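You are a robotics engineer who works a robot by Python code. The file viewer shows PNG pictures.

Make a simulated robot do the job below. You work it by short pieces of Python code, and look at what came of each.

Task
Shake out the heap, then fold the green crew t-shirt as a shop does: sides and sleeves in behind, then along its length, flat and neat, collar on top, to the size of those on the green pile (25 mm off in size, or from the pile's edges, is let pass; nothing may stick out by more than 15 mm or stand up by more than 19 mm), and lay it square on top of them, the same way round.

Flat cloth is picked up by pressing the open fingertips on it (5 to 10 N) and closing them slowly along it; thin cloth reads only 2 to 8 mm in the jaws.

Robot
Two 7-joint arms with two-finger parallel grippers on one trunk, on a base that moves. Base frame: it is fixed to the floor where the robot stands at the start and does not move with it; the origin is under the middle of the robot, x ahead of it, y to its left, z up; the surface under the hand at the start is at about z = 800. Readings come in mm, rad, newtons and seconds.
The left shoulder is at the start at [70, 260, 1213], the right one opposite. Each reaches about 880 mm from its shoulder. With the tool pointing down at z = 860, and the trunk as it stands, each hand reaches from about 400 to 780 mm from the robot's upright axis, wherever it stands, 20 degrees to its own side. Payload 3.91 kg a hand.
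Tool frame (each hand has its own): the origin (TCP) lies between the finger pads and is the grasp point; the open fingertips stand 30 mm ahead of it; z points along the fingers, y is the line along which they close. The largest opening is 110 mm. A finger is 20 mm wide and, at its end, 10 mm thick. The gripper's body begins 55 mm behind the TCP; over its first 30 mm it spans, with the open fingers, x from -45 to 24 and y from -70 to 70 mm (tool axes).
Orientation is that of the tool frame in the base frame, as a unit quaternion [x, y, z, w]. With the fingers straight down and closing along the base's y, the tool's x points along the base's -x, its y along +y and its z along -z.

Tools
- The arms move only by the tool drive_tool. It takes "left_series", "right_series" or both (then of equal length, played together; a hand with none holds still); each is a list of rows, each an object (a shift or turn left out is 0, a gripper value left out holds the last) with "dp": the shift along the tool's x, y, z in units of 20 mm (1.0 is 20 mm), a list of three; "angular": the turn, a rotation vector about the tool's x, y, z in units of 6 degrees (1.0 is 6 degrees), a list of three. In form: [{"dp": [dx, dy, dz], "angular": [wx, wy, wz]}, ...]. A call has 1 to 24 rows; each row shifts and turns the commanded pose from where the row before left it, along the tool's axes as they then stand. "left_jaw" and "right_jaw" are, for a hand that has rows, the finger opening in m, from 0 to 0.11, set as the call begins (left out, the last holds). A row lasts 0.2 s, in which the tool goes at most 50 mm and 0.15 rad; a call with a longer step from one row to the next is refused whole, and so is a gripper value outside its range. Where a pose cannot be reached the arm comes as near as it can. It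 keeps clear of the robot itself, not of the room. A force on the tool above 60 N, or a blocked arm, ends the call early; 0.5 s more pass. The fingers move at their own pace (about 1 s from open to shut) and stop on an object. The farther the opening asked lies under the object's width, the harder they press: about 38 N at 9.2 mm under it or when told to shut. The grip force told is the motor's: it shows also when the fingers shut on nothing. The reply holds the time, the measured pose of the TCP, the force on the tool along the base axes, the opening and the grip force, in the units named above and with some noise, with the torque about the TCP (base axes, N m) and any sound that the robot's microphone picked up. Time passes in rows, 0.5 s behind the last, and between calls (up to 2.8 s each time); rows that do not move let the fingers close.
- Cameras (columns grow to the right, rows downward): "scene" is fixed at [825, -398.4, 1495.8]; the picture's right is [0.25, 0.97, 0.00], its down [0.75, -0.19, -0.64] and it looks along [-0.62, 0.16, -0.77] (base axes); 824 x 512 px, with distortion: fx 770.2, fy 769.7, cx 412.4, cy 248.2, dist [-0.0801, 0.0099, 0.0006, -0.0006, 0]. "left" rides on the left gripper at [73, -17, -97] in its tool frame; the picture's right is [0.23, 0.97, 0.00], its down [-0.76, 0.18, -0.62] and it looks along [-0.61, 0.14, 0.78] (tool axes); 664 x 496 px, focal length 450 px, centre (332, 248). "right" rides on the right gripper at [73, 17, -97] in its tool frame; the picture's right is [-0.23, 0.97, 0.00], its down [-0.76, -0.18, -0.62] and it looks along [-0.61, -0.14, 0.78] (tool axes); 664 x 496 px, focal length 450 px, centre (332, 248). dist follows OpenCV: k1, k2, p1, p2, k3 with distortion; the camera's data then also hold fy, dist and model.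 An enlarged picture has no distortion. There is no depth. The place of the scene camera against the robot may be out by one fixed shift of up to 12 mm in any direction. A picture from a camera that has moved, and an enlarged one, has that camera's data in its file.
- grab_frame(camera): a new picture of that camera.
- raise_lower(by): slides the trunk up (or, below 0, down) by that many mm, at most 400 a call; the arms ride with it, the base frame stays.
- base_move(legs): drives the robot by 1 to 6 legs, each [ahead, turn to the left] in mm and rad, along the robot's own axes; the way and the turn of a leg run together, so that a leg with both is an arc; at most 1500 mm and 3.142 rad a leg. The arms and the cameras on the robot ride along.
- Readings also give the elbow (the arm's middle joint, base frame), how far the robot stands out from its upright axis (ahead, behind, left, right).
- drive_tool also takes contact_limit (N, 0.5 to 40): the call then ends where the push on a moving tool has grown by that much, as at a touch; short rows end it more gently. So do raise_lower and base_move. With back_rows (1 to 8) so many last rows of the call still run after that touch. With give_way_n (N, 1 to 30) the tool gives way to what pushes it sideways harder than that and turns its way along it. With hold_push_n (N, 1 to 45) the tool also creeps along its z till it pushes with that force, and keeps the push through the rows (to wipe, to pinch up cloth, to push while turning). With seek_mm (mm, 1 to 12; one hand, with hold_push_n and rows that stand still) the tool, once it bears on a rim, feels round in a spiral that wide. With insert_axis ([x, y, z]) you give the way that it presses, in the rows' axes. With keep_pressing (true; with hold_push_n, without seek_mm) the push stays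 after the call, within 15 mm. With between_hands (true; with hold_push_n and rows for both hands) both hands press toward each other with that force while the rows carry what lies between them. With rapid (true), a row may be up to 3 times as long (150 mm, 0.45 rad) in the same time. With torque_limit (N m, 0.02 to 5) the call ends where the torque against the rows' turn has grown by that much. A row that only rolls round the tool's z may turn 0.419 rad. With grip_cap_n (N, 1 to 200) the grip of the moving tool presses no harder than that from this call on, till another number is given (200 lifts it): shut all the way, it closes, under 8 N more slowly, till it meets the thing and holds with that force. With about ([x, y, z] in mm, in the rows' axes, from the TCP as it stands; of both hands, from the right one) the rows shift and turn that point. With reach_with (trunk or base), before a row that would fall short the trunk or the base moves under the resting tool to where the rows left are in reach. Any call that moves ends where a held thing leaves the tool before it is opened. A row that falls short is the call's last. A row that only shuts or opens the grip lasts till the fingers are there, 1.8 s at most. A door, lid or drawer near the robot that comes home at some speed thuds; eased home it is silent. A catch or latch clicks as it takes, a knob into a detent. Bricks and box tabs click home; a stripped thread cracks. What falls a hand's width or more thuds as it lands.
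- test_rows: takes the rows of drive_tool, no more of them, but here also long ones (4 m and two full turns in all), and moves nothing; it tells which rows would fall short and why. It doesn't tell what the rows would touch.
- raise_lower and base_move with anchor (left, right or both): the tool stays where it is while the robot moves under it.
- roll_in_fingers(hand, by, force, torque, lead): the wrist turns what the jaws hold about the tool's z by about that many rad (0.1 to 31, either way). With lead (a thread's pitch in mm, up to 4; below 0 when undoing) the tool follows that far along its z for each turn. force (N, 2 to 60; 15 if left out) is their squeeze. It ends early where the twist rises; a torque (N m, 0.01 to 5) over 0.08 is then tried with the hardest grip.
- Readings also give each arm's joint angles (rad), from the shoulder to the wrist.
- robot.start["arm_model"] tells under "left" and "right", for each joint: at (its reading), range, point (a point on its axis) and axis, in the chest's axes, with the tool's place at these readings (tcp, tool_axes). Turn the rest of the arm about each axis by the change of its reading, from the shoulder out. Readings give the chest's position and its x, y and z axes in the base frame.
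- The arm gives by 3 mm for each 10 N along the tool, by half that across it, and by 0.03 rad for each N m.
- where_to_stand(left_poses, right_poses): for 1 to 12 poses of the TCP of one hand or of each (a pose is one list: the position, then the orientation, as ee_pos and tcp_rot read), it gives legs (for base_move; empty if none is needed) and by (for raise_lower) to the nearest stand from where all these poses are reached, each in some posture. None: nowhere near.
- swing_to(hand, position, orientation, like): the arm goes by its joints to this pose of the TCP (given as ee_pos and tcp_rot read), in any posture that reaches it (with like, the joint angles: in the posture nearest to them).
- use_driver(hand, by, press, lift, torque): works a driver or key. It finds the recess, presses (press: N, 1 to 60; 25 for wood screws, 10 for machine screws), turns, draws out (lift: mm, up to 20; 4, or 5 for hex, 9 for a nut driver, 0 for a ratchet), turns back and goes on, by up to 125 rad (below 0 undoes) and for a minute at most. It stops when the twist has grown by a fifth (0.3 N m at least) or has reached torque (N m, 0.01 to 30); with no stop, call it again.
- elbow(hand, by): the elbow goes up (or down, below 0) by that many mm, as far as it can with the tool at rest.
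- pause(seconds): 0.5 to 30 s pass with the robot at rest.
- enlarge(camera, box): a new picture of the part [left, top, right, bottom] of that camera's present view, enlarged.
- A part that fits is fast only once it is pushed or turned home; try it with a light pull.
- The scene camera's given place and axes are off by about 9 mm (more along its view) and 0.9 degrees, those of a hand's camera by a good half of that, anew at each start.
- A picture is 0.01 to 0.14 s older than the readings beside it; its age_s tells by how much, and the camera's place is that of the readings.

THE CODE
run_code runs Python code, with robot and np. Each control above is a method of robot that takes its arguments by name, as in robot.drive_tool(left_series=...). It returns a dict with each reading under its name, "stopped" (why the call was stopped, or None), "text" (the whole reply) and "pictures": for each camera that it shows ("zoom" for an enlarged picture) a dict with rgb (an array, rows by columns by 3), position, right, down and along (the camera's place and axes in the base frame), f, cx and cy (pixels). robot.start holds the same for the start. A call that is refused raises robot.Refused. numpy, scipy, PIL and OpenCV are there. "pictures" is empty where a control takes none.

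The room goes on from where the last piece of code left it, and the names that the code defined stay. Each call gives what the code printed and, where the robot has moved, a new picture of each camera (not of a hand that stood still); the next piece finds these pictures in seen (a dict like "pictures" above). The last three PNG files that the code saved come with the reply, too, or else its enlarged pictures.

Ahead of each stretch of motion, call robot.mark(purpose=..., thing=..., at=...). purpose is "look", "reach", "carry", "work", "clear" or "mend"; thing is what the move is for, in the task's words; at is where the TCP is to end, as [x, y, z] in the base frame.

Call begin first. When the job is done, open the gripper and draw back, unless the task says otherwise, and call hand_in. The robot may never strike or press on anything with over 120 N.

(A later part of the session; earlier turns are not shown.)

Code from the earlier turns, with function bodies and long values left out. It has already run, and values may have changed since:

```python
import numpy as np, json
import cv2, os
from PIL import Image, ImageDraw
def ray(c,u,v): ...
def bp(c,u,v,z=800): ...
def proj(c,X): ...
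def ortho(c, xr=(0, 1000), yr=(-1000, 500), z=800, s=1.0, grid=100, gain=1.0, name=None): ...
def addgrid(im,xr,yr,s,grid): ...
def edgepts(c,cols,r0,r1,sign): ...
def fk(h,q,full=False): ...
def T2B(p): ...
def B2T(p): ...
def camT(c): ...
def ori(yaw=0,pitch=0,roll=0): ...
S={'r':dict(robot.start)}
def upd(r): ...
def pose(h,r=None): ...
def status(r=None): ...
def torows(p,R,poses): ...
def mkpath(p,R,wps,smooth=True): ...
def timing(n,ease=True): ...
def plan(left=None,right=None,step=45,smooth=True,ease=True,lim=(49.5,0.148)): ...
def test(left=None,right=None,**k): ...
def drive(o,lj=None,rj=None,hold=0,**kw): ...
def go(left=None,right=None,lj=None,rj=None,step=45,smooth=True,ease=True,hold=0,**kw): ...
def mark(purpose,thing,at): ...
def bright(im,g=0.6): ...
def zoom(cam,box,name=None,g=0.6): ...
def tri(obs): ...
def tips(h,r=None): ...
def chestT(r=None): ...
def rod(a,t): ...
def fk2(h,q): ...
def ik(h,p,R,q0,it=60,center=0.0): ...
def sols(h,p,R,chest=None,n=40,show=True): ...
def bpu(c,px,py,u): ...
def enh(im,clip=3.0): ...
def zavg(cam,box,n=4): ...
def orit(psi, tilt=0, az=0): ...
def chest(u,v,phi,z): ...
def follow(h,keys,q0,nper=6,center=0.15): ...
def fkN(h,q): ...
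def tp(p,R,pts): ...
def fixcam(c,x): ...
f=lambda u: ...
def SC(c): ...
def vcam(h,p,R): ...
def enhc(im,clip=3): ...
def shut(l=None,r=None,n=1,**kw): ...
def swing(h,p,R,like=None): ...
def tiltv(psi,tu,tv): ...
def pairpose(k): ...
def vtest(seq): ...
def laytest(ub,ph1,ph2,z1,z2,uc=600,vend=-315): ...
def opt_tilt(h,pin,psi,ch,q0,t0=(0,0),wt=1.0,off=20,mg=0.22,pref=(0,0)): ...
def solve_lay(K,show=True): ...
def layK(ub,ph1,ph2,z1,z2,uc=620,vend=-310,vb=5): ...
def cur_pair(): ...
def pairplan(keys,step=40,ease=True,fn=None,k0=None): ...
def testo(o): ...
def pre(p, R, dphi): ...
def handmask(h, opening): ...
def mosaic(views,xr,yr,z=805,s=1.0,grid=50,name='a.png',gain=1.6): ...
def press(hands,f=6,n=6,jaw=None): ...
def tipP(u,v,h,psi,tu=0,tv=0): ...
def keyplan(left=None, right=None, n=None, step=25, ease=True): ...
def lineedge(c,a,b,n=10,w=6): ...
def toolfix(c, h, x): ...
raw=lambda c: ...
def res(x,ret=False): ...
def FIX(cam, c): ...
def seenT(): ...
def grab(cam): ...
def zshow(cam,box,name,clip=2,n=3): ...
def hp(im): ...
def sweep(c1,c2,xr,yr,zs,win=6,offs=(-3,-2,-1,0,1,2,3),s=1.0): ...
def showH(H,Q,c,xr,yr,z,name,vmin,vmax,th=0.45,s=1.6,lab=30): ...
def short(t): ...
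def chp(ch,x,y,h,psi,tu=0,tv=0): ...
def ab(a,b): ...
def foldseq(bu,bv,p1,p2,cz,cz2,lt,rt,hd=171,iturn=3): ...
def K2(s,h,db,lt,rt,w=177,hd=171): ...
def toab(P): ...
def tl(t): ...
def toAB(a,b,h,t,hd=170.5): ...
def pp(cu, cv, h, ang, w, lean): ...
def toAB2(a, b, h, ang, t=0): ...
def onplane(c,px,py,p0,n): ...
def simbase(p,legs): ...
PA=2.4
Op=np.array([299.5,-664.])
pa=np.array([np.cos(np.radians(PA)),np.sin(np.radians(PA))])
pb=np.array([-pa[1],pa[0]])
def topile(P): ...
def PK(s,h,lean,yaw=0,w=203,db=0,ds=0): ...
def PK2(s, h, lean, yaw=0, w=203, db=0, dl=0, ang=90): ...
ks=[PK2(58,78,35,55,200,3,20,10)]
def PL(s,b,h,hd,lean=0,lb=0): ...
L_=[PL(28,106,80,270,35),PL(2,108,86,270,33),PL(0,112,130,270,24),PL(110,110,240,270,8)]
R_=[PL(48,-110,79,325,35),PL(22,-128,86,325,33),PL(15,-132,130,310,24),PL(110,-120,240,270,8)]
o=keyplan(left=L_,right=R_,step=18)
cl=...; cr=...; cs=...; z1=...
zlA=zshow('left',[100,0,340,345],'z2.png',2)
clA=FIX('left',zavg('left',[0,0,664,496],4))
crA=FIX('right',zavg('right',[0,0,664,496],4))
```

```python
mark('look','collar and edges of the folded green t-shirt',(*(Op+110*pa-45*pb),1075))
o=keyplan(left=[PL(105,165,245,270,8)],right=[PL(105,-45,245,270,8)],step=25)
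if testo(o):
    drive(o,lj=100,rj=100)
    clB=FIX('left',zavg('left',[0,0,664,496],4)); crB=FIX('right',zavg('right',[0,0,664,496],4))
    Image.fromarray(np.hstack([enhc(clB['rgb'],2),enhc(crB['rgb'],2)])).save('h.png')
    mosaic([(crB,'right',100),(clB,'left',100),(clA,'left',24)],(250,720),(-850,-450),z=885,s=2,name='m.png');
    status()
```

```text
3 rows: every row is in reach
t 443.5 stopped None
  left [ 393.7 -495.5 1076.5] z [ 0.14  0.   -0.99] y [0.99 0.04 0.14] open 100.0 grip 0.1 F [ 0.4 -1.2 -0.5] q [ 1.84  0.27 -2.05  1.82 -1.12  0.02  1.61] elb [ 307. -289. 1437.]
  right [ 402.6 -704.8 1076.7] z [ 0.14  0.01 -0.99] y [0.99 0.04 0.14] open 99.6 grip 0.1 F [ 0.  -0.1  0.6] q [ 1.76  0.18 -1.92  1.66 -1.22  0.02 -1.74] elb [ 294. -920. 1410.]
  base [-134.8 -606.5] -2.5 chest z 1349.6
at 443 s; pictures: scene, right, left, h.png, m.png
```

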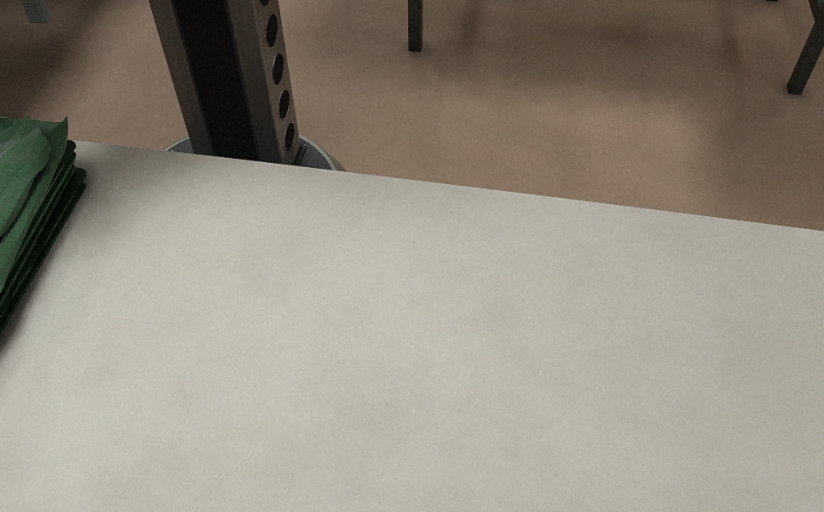

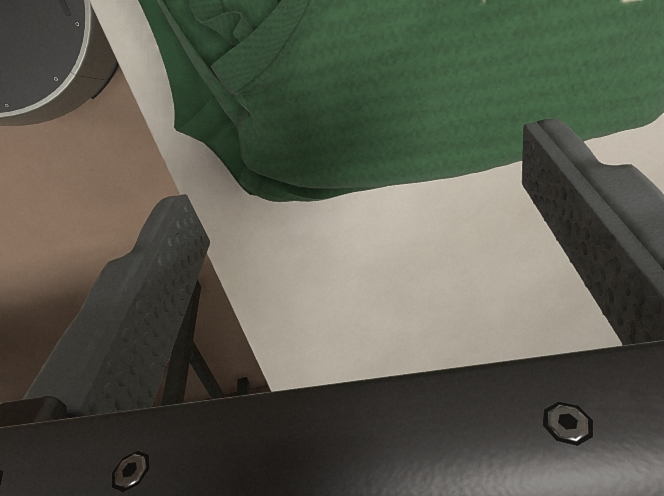

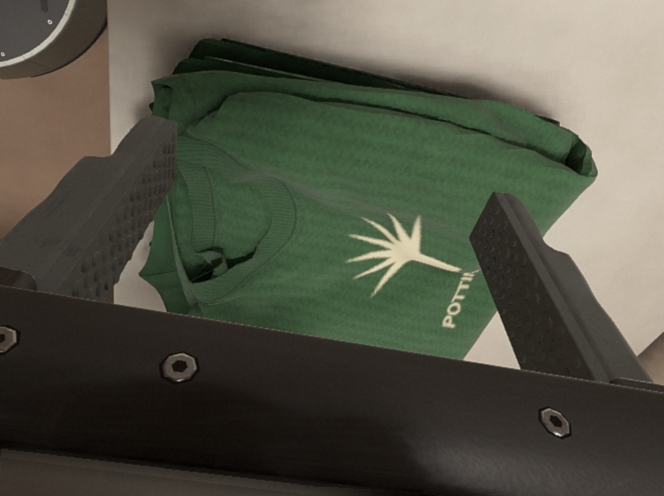

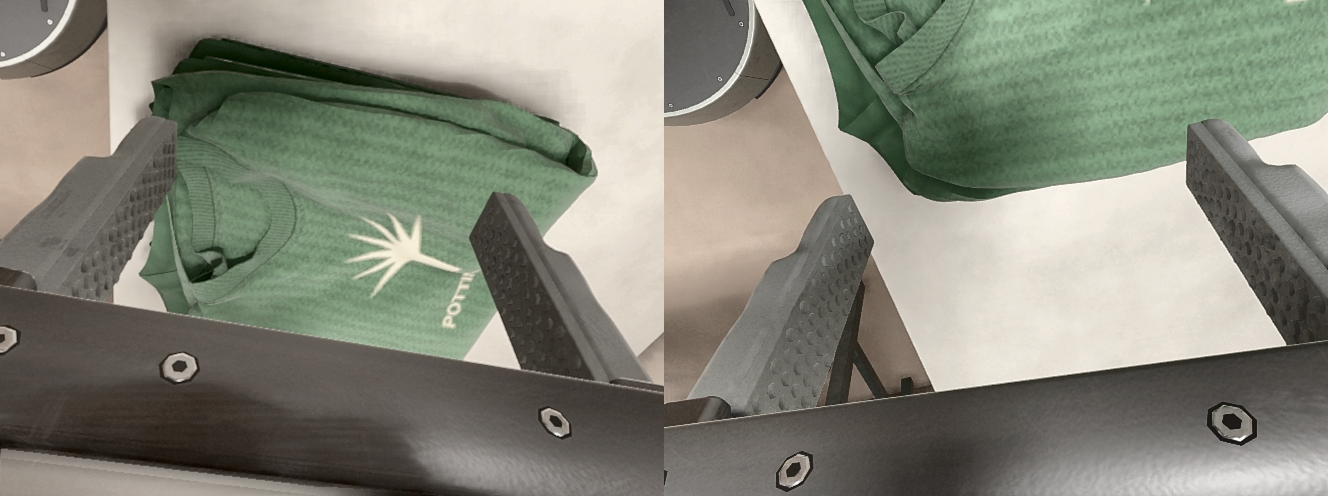

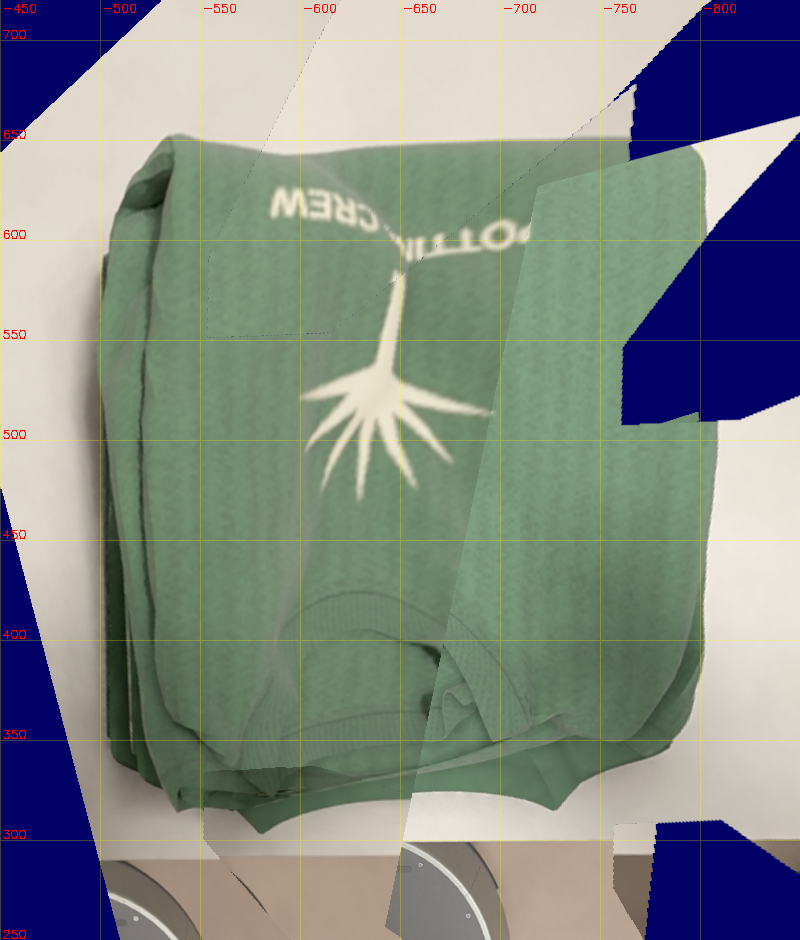

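```python
def zz(cam,box): return FIX(cam,zavg(cam,box,3))
zl1=zz('left',[130,20,620,390]); zr1=zz('right',[120,0,664,220])
zs_=list(range(851,935,2))
H1,Q1=sweep(clA,zl1,(300,670),(-820,-490),zs_,win=6,offs=(-1,-0.5,0,0.5,1))
H2,Q2=sweep(zl1,zr1,(300,670),(-820,-490),zs_,win=6)
H3,Q3=sweep(crA,zr1,(300,670),(-820,-490),zs_,win=6,offs=(-1,-0.5,0,0.5,1))
H4,Q4=sweep(clA,zr1,(300,670),(-820,-490),zs_,win=6)
showH(H1-56,Q1,zl1,(300,670),(-820,-490),885,'H.png',801,861,s=1.9,lab=22)
Hc=np.where(Q3>0.55,H3,np.where(Q2>Q4,H2,H4)); Qc=np.maximum(Q3,np.maximum(Q2,Q4))
showH(Hc-56,Qc,zr1,(300,670),(-820,-490),885,'H2.png',801,861,s=1.9,lab=22)
z3=zshow('left',[140,130,320,320],'z3.png',2)
```

```text
offset 0.5 score 0.54 parallax 0.18
offset 0 score 0.22 parallax 0.76
offset 0 score 0.13 parallax 0.27
offset 0 score 0.19 parallax 0.58
at 443 s; pictures: H.png, H2.png, z3.png
```

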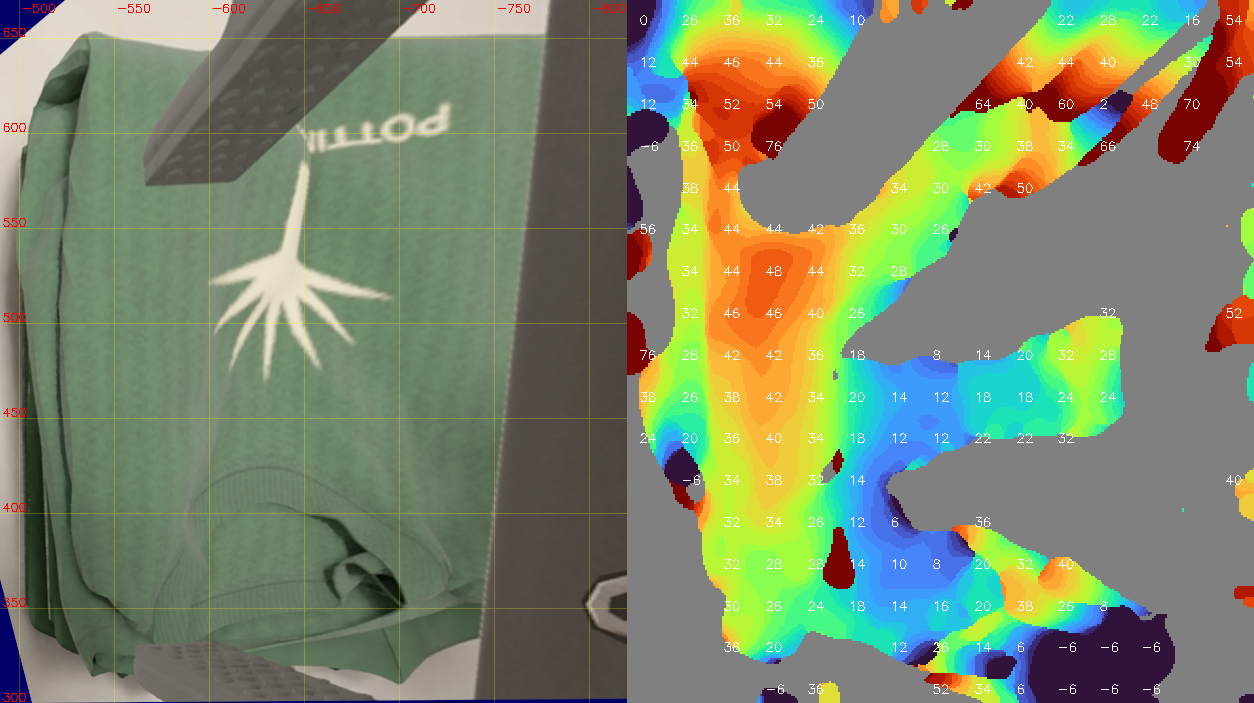

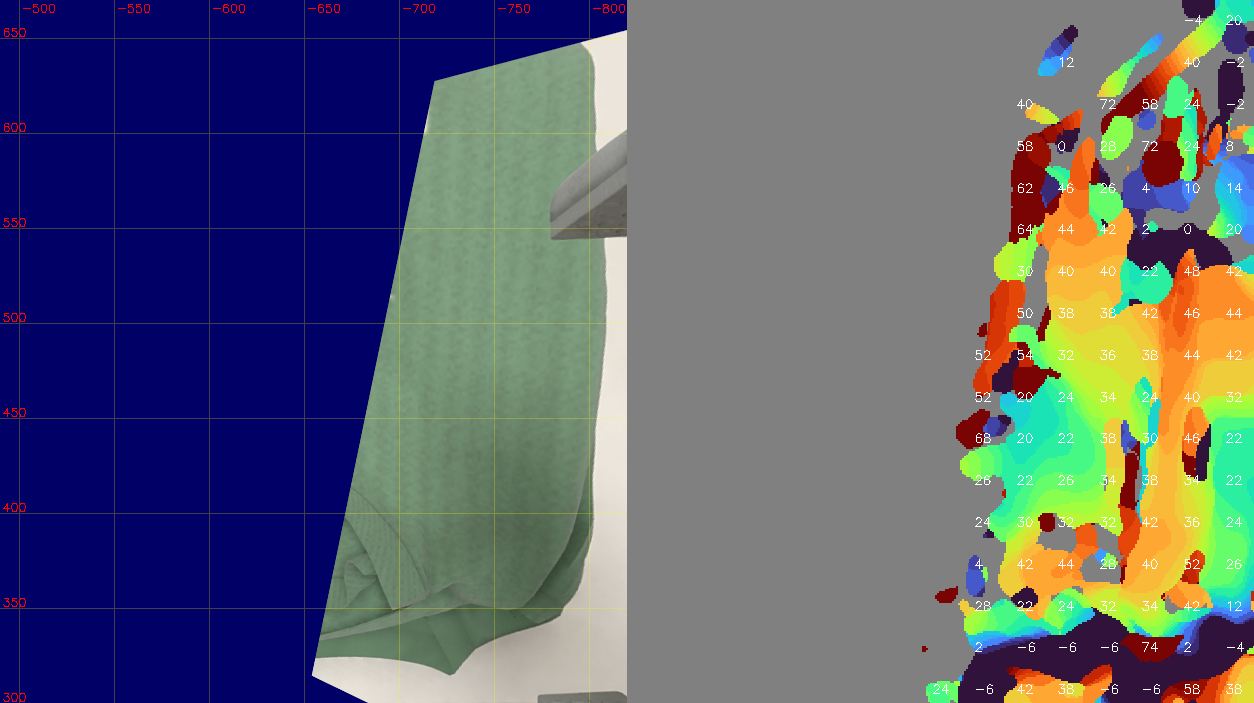

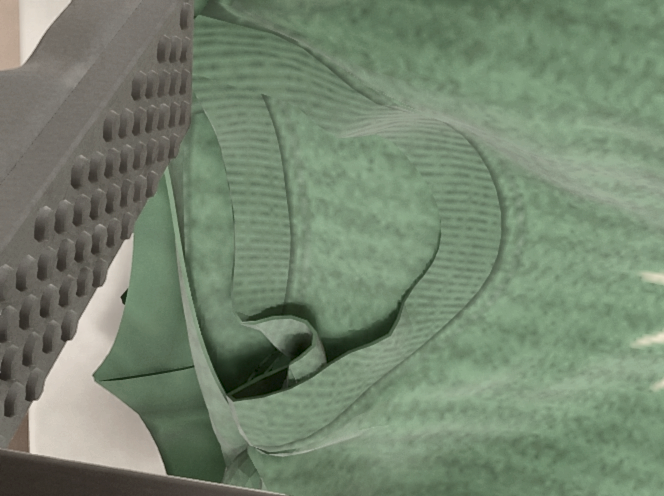

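```python
zc=zshow('right',[140,0,340,210],'z1.png',3)
zd=zshow('left',[140,190,290,320],'z2.png',3)
ze=zshow('left',[140,30,300,170],'z3.png',3)
```

```text
at 443 s; pictures: z1.png, z2.png, z3.png
```

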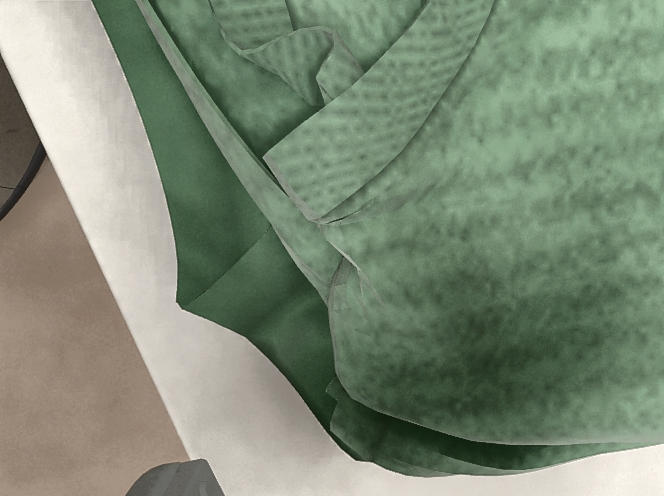

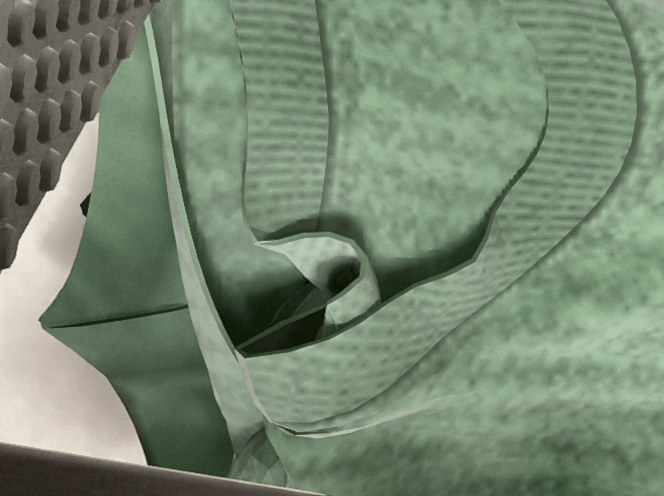

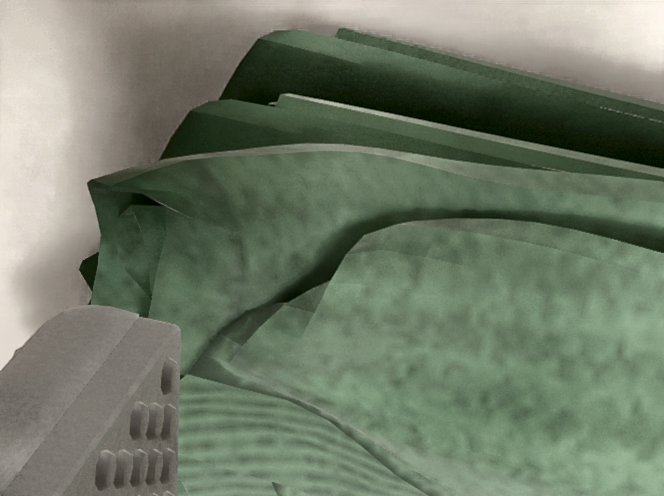

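```python
for nm,p,q in [('R tip',(263,155),(238,348)),('R neck',(320,222),(272,422)),('curl',(243,52),(254,243)),('pile tip',(178,302),(41,320))]:
    P,e=tri([(zc,*p),(zd,*q)]); print(nm,topile(P),round(P[2]-857),e)
P,e=tri([(zlA,218,112),(z1 if False else cs,26,117)]); print('L tip',topile(P),round(P[2]-857),e)
P,e=tri([(ze,88,182),(cs,68,117)]); print('L hem corner',topile(P),round(P[2]-857),e)
P,e=tri([(clA,638,106),(zl1,*proj(zl1,bp(clB,597,175,885)))]); print('far left corner',topile(P),round(P[2]-857),e)
zs=zshow('scene',[0,100,90,200],'z1.png',3)
for z in (875,885,895): print(z,topile(bp(zlA,218,112,z)),topile(bp(zlA,258,72,z)),topile(bp(zlA,325,6,z)),topile(bp(zc,345,390,z)),topile(bp(zc,335,300,z)),topile(bp(zc,400,474,z)))
```

```text
R tip [ 50. -32.] 36 [0.3, 0.3]
R neck [ 59. -50.] 40 [0.5, 0.5]
curl [ 52. -12.] 25 [0.3, 0.3]
pile tip [  1. -77.] -14 [0.2, 0.2]
L tip [27. 73.] 26 [2.1, 2.1]
L hem corner [ 20. 122.] 24 [1.2, 1.2]
far left corner [335. 125.] 50 [0.9, 0.9]
875 [25. 72.] [41. 92.] [ 65. 122.] [  45. -105.] [ 51. -78.] [  51. -137.]
885 [27. 76.] [42. 95.] [ 65. 124.] [  47. -100.] [ 53. -74.] [  53. -131.]
895 [28. 79.] [43. 98.] [ 65. 126.] [ 48. -96.] [ 55. -71.] [  55. -126.]
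at 443 s; pictures: z1.png
```

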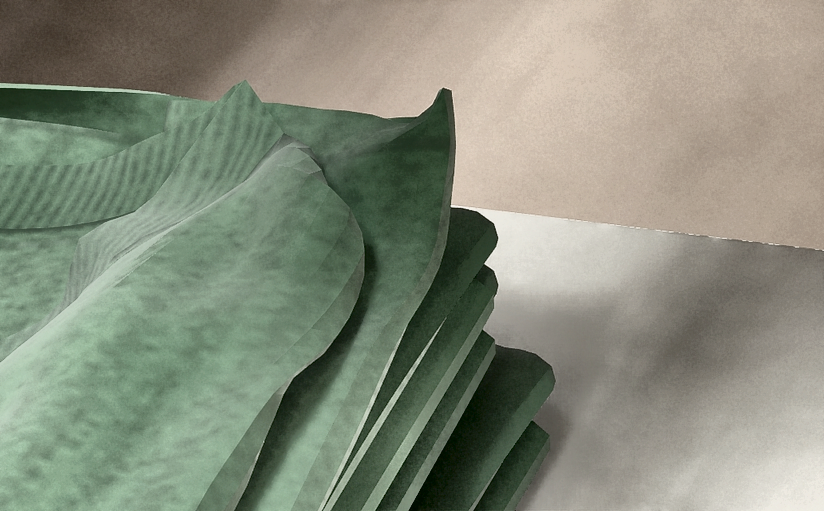

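```python
im=enhc(zs['rgb'],3).copy()
for z,col in ((865,(255,0,0)),(875,(255,255,0)),(885,(0,255,255)),(895,(255,0,255))):
    pts=[proj(zs,bp(zlA,*p,z)) for p in [(226,60),(222,130),(228,180),(236,230),(247,290),(262,335)]]
    for p in pts: cv2.circle(im,(int(p[0]),int(p[1])),3,col,-1)
    print(z,[tuple(topile(bp(zlA,*p,z))) for p in [(222,130),(236,230),(262,335)]],np.round(pts[3]))
Image.fromarray(im).save('z1.png')
H,Q=sweep(zc,zd,(320,410),(-760,-650),list(range(845,915,2)),win=3)
showH(H-56,Q,zc,(320,410),(-760,-650),890,'H.png',801,851,s=5,lab=9)
```

```text
865 [(np.float64(25.0), np.float64(60.0)), (np.float64(31.0), np.float64(10.0)), (np.float64(46.0), np.float64(-54.0))] [ 19. 135.]
875 [(np.float64(26.0), np.float64(64.0)), (np.float64(33.0), np.float64(16.0)), (np.float64(47.0), np.float64(-46.0))] [ 20. 109.]
885 [(np.float64(28.0), np.float64(68.0)), (np.float64(34.0), np.float64(22.0)), (np.float64(48.0), np.float64(-39.0))] [21. 83.]
895 [(np.float64(30.0), np.float64(72.0)), (np.float64(36.0), np.float64(27.0)), (np.float64(49.0), np.float64(-31.0))] [22. 56.]
offset 0 score 0.67 parallax 0.72
at 443 s; pictures: z1.png, H.png
```

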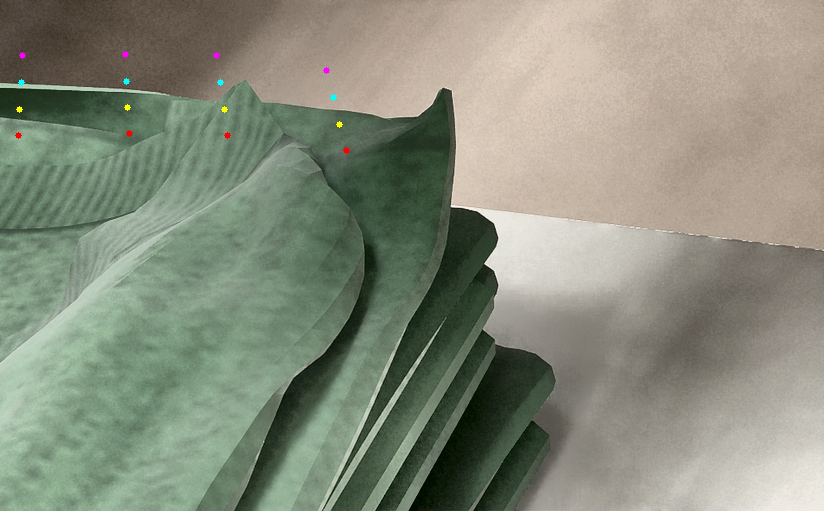

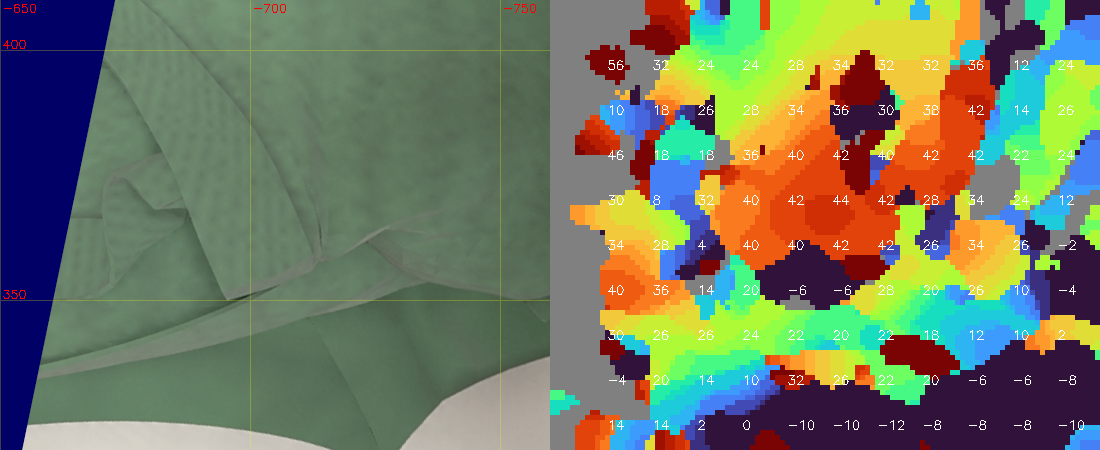

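```python
mark('mend','collar of the folded green t-shirt (draw it straight)',(*(Op+24*pa-74*pb),900))
o=keyplan(right=[PL(76,-35,150,225,2),PL(71,-33,108,213,0),PL(71,-33,79,213,0)],step=22)
if testo(o):
    drive(o,rj=36)
    status()
    z1=zshow('right',[180,20,520,290],'z1.png',2); z2=zshow('left',[130,170,330,330],'z2.png',2)
```

```text
11 rows: every row is in reach
t 446.0 stopped None
  left [ 393.8 -495.6 1076.4] z [ 0.14  0.   -0.99] y [0.99 0.04 0.14] open 100.0 grip 0.1 F [ 0.2 -0.4 -0.5] q [ 1.84  0.27 -2.05  1.82 -1.12  0.02  1.61] elb [ 307. -289. 1437.]
  right [ 371.5 -694.9  911.3] z [-0.   -0.01 -1.  ] y [ 0.58 -0.82  0.  ] open 36.0 grip 0.0 F [-0.1 -0.   0.3] q [ 1.4   0.1  -1.94  1.39 -1.17 -0.1  -0.93] elb [ 293. -892. 1273.]
  base [-134.8 -606.5] -2.5 chest z 1351.0
at 446 s; pictures: scene, right, z1.png, z2.png
```

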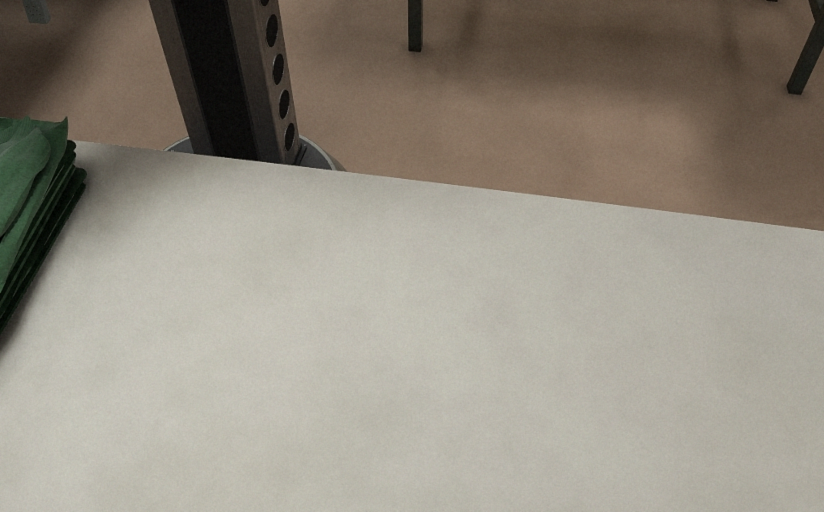

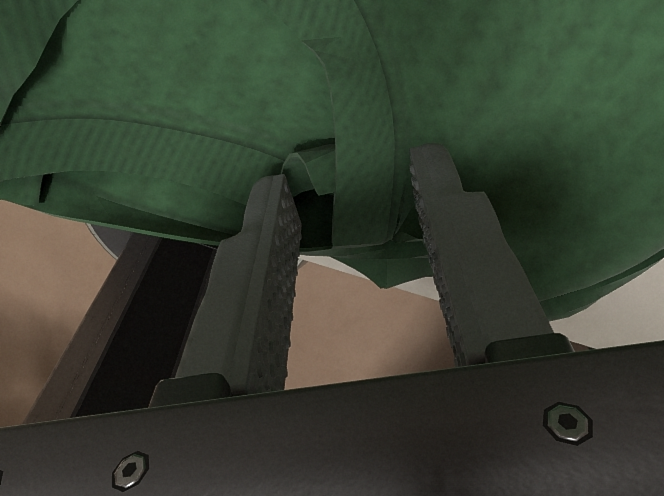

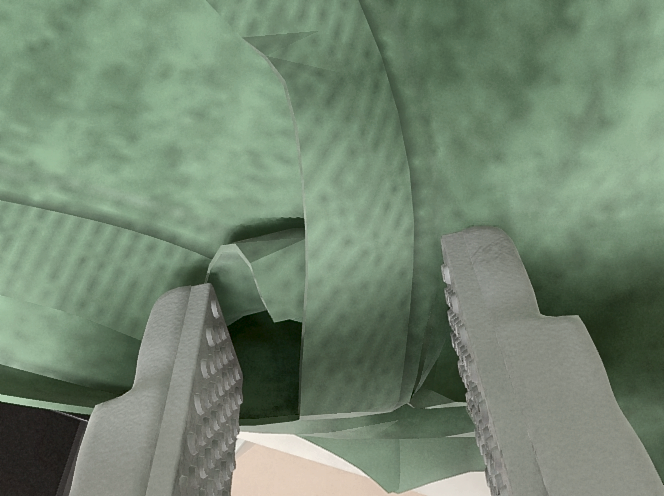

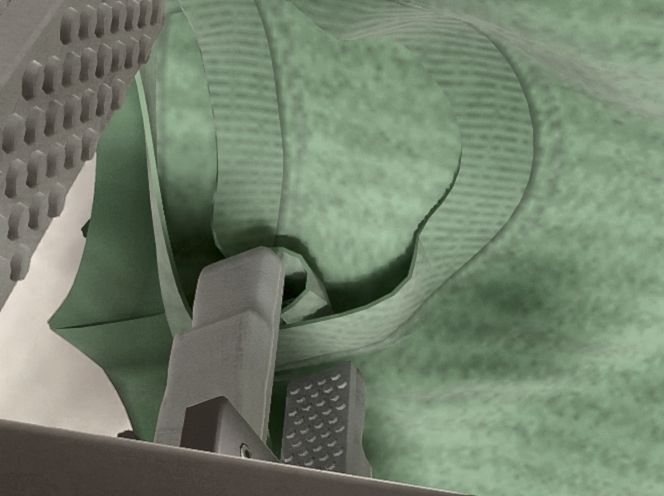

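```python
shut(r=0)
print(S['r']['right']['opening'] if 'right' in S['r'] and 'opening' in S['r']['right'] else '')
status()
o=keyplan(right=[PL(64,-39,92,213,0),PL(44,-57,94,210,0),PL(27,-72,84,207,0)],step=10)
if testo(o):
    drive(o)
    status()
    cl=grab('left'); cr=grab('right')
    Image.fromarray(np.hstack([enhc(cl['rgb'],2),enhc(cr['rgb'],2)])).save('h.png')
    mosaic([(cl,'left',100)],(250,720),(-850,-450),z=885,s=2,name='m.png');
```

```text
t 447.4 stopped None
  left [ 393.7 -495.5 1076.4] z [ 0.14  0.   -0.99] y [0.99 0.04 0.14] open 100.0 grip 0.1 F [ 0.2 -0.5 -0.5] q [ 1.84  0.27 -2.05  1.82 -1.12  0.02  1.61] elb [ 307. -289. 1437.]
  right [ 371.7 -694.9  910.8] z [-0.   -0.01 -1.  ] y [ 0.58 -0.82  0.  ] open 2.4 grip 37.7 F [-0.2 -0.8  0.3] q [ 1.39  0.1  -1.94  1.38 -1.17 -0.1  -0.93] elb [ 293. -892. 1273.]
  base [-134.8 -606.5] -2.5 chest z 1351.0
8 rows: every row is in reach
t 449.4 stopped None
  left [ 393.6 -495.8 1076.5] z [ 0.14  0.   -0.99] y [0.99 0.04 0.14] open 100.0 grip 0.1 F [ 0.2 -0.2 -0.3] q [ 1.84  0.27 -2.05  1.82 -1.12  0.02  1.61] elb [ 307. -289. 1437.]
  right [ 329.2 -735.1  916.7] z [-0.  0. -1.] y [ 0.49 -0.87 -0.  ] open 2.4 grip 37.9 F [0.2 0.2 0.1] q [ 1.39  0.24 -1.91  1.65 -1.2  -0.21 -0.74] elb [ 285. -947. 1272.]
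  base [-134.8 -606.5] -2.5 chest z 1351.0
at 450 s; pictures: scene, right, h.png, m.png
```

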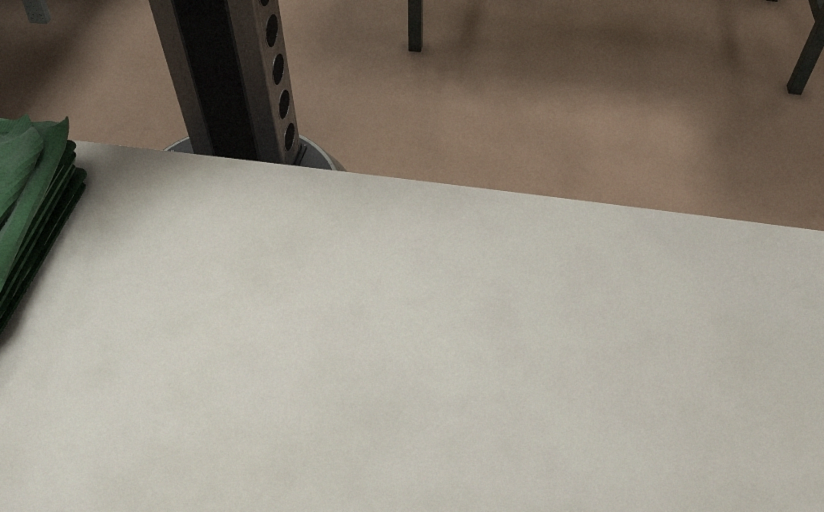

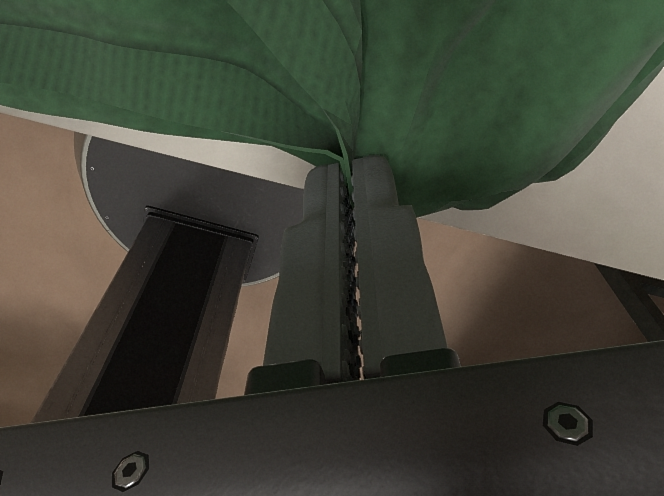

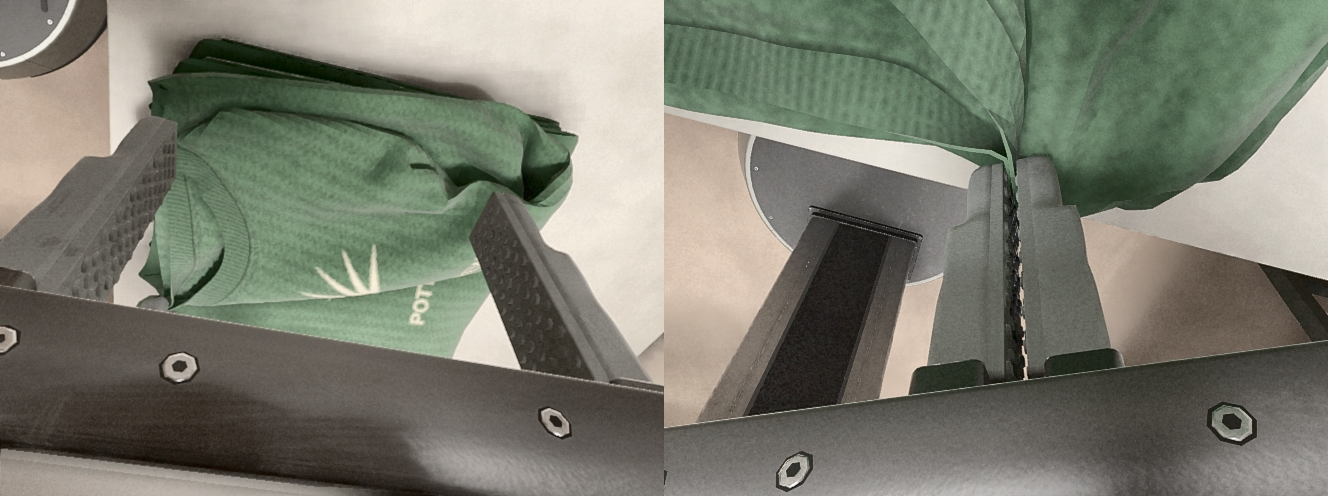

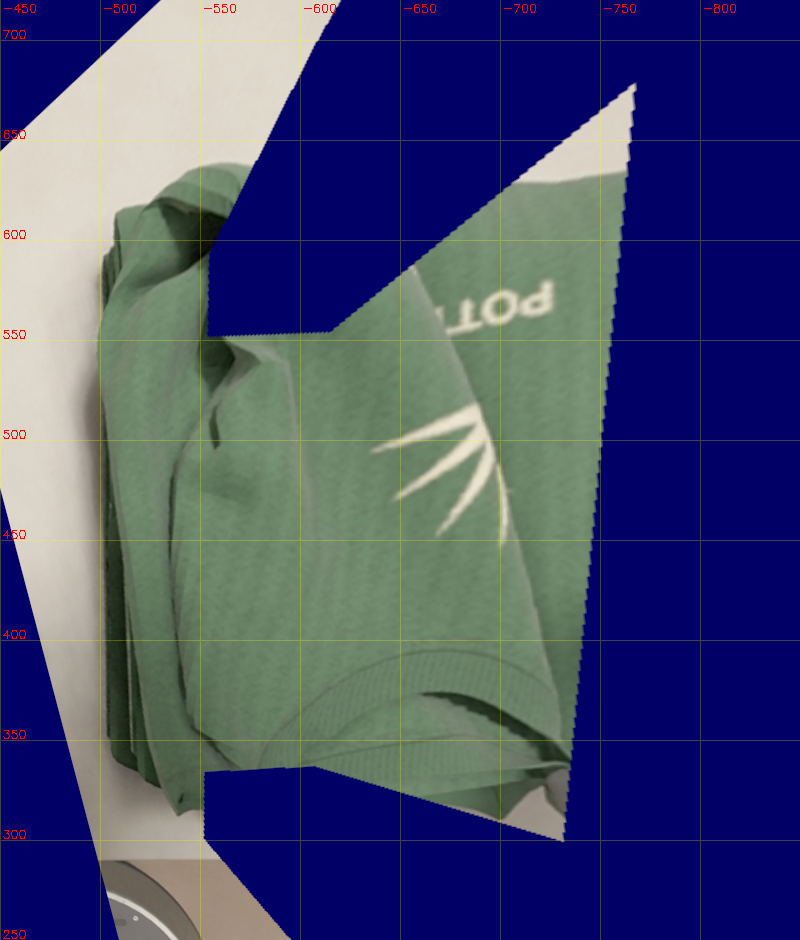

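```python
cl0=FIX('left',zavg('left',[130,30,330,200],3))
mark('mend','left shoulder of the folded green t-shirt (draw it straight)',(*(Op+52*pa+105*pb),908))
o=keyplan(left=[PL(70,125,175,270,3),PL(54,106,125,270,0)],step=24)
if testo(o):
    drive(o,lj=34)
    status()
    z1=zshow('left',[180,0,520,290],'z1.png',3); zs=zshow('scene',[0,100,90,200],'z2.png',3)
    Image.fromarray(enhc(cl0['rgb'],3)).save('z3.png')
```

```text
6 rows: every row is in reach
t 451.3 stopped None
  left [ 349.2 -554.7  956.1] z [ 0.  0. -1.] y [1.   0.04 0.01] open 34.4 grip 0.1 F [ 0.  -0.8 -0.5] q [ 1.59  0.09 -2.1   1.64 -1.04 -0.02  1.62] elb [ 322. -355. 1342.]
  right [ 329.7 -734.3  916.4] z [-0. -0. -1.] y [ 0.49 -0.87 -0.  ] open 2.4 grip 37.8 F [ 0.3 -0.1  0. ] q [ 1.39  0.24 -1.91  1.64 -1.2  -0.2  -0.74] elb [ 286. -946. 1272.]
  base [-134.8 -606.5] -2.5 chest z 1350.5
at 451 s; pictures: scene, left, z1.png, z2.png, z3.png
```

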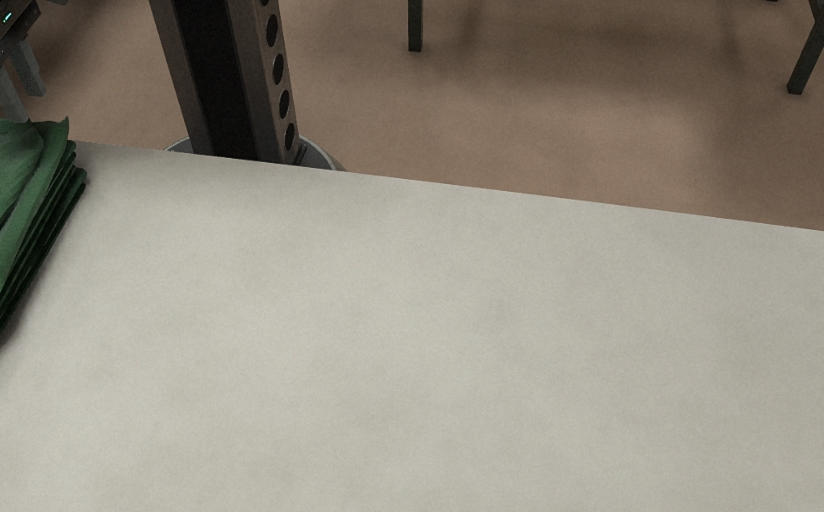

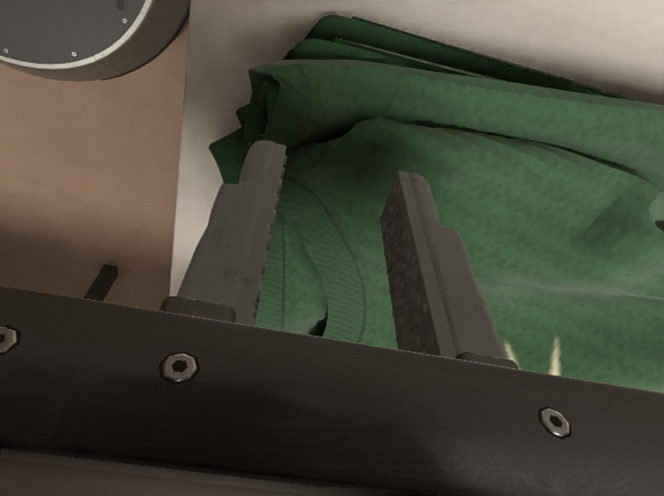

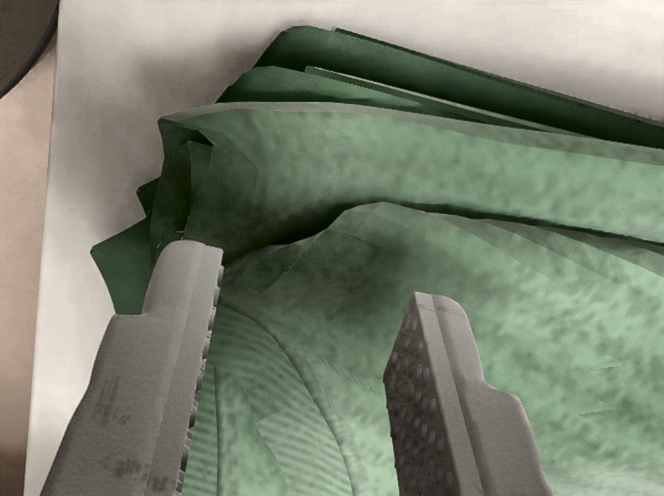

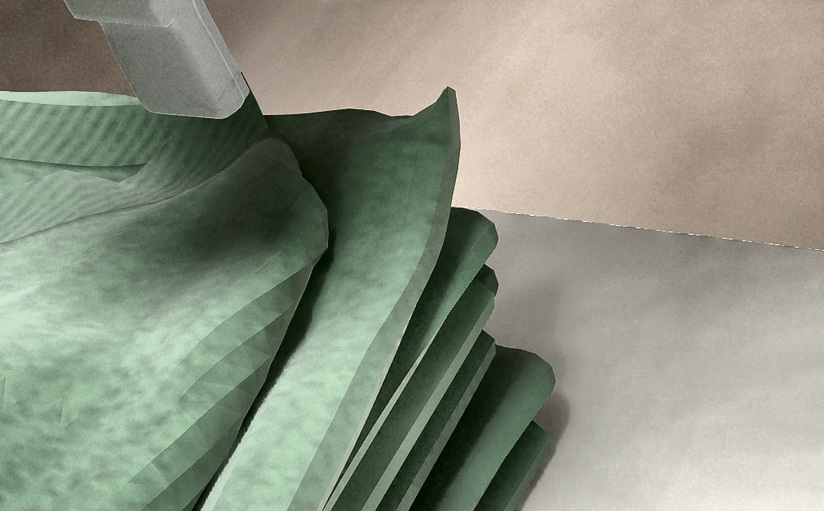

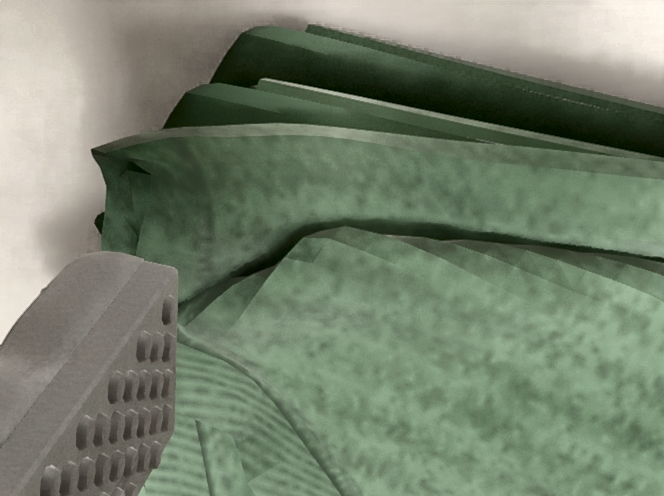

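```python
for nm,p,q in [('corner',(343,211),(302,237)),('corner2',(385,202),(347,226)),('shoulder',(300,243),(258,272)),('hem corner',(158,121),(91,150))]:
    P,e=tri([(z1,*p),(cl0,*q)]); print(nm,topile(P),round(P[2]),e)
H,Q=sweep(z1,zs,(310,420),(-620,-510),list(range(845,905,2)),win=3)
showH(H-56,Q,z1,(310,420),(-620,-510),880,'H.png',801,851,s=5,lab=9)
```

```text
corner [ 61. 111.] 878 [0.2, 0.2]
corner2 [ 71. 115.] 876 [0.3, 0.3]
shoulder [ 53. 103.] 883 [0.1, 0.1]
hem corner [ 15. 120.] 872 [0.3, 0.3]
offset 3 score 0.69 parallax 1.21
at 451 s; pictures: H.png
```

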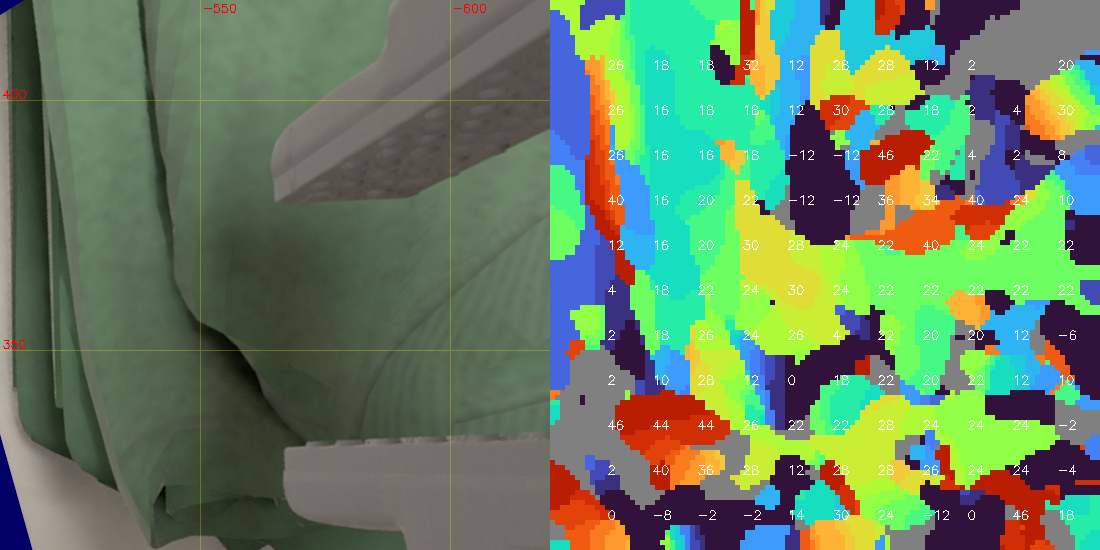

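```python
o=keyplan(left=[PL(59,100,98,238,0),PL(60,99,71,228,0)],step=18)
if testo(o):
    drive(o,lj=32)
    a=grab('left')
    shut(l=0)
    status()
    b=grab('left')
    Image.fromarray(np.hstack([enhc(a['rgb'],2),enhc(b['rgb'],2)])).save('h0.png')
```

```text
7 rows: every row is in reach
t 458.4 stopped None
  left [ 355.2 -563.1  903.2] z [-0.  0. -1.] y [ 0.77 -0.64 -0.  ] open 2.6 grip 6.1 F [ 0.3 -0.9  0.3] q [ 1.52  0.03 -2.21  1.5  -0.93 -0.01  0.84] elb [ 320. -378. 1310.]
  right [ 329.5 -734.6  916.4] z [-0. -0. -1.] y [ 0.49 -0.87 -0.  ] open 2.4 grip 37.7 F [ 0.1  0.  -0.2] q [ 1.39  0.24 -1.91  1.65 -1.2  -0.2  -0.73] elb [ 286. -947. 1271.]
  base [-134.8 -606.5] -2.5 chest z 1348.8
at 458 s; pictures: scene, left, h0.png
```

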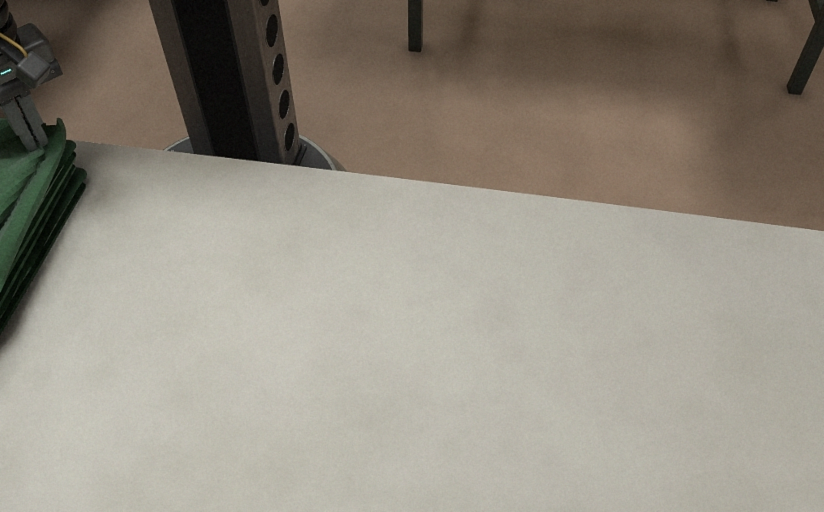

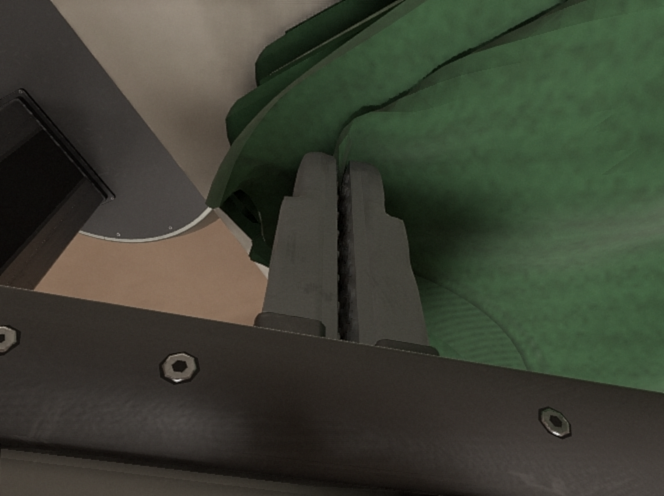

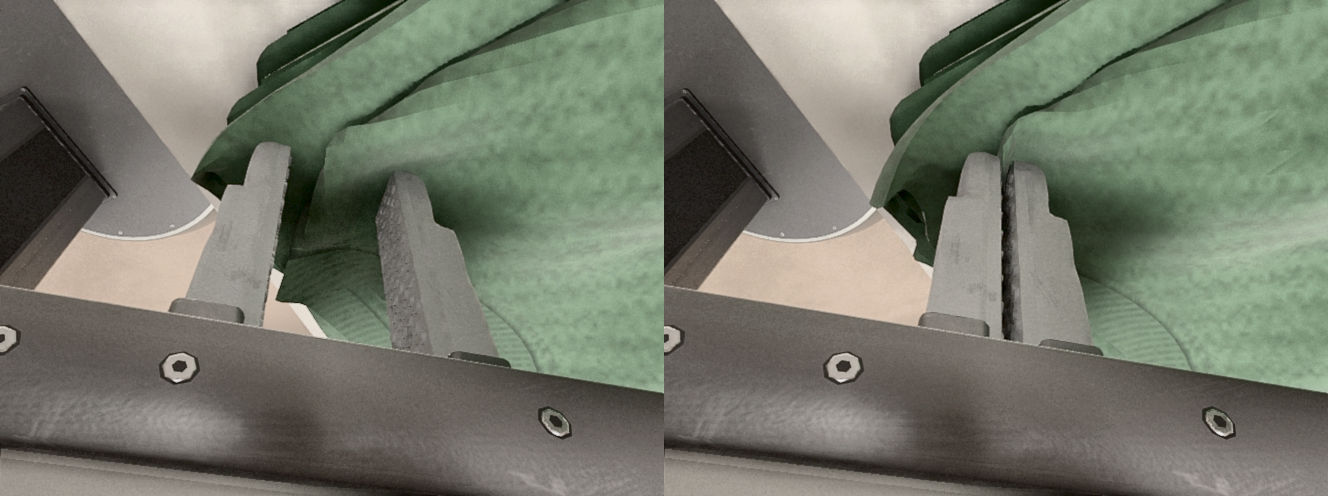

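```python
o=keyplan(left=[PL(54,103,84,228,0),PL(44,110,86,228,0),PL(35,115,82,228,0)],right=[PL(28,-71,85,207,0),PL(29,-69,85,207,0),PL(30,-67,82,207,0)],step=8)
if testo(o):
    drive(o,lj=0)
    status()
    cl=grab('left'); cr=grab('right')
    Image.fromarray(np.hstack([enhc(cl['rgb'],2),enhc(cr['rgb'],2)])).save('h.png')
    zs=zshow('scene',[0,90,130,350],'z1.png',2)
```

```text
5 rows: every row is in reach
t 459.9 stopped None
  left [ 329.9 -547.4  914.2] z [ 0.  0. -1.] y [ 0.77 -0.63  0.  ] open 2.6 grip 6.5 F [ 0.8 -1.  -0.4] q [ 1.5   0.1  -2.14  1.64 -1.   -0.11  0.88] elb [ 321. -352. 1309.]
  right [ 331.8 -729.9  914.2] z [-0.  0. -1.] y [ 0.49 -0.87 -0.  ] open 2.4 grip 38.2 F [ 0.1 -0.2  0.2] q [ 1.38  0.23 -1.91  1.62 -1.2  -0.2  -0.74] elb [ 286. -941. 1270.]
  base [-134.8 -606.5] -2.5 chest z 1350.9
at 460 s; pictures: scene, right, left, h.png, z1.png
```

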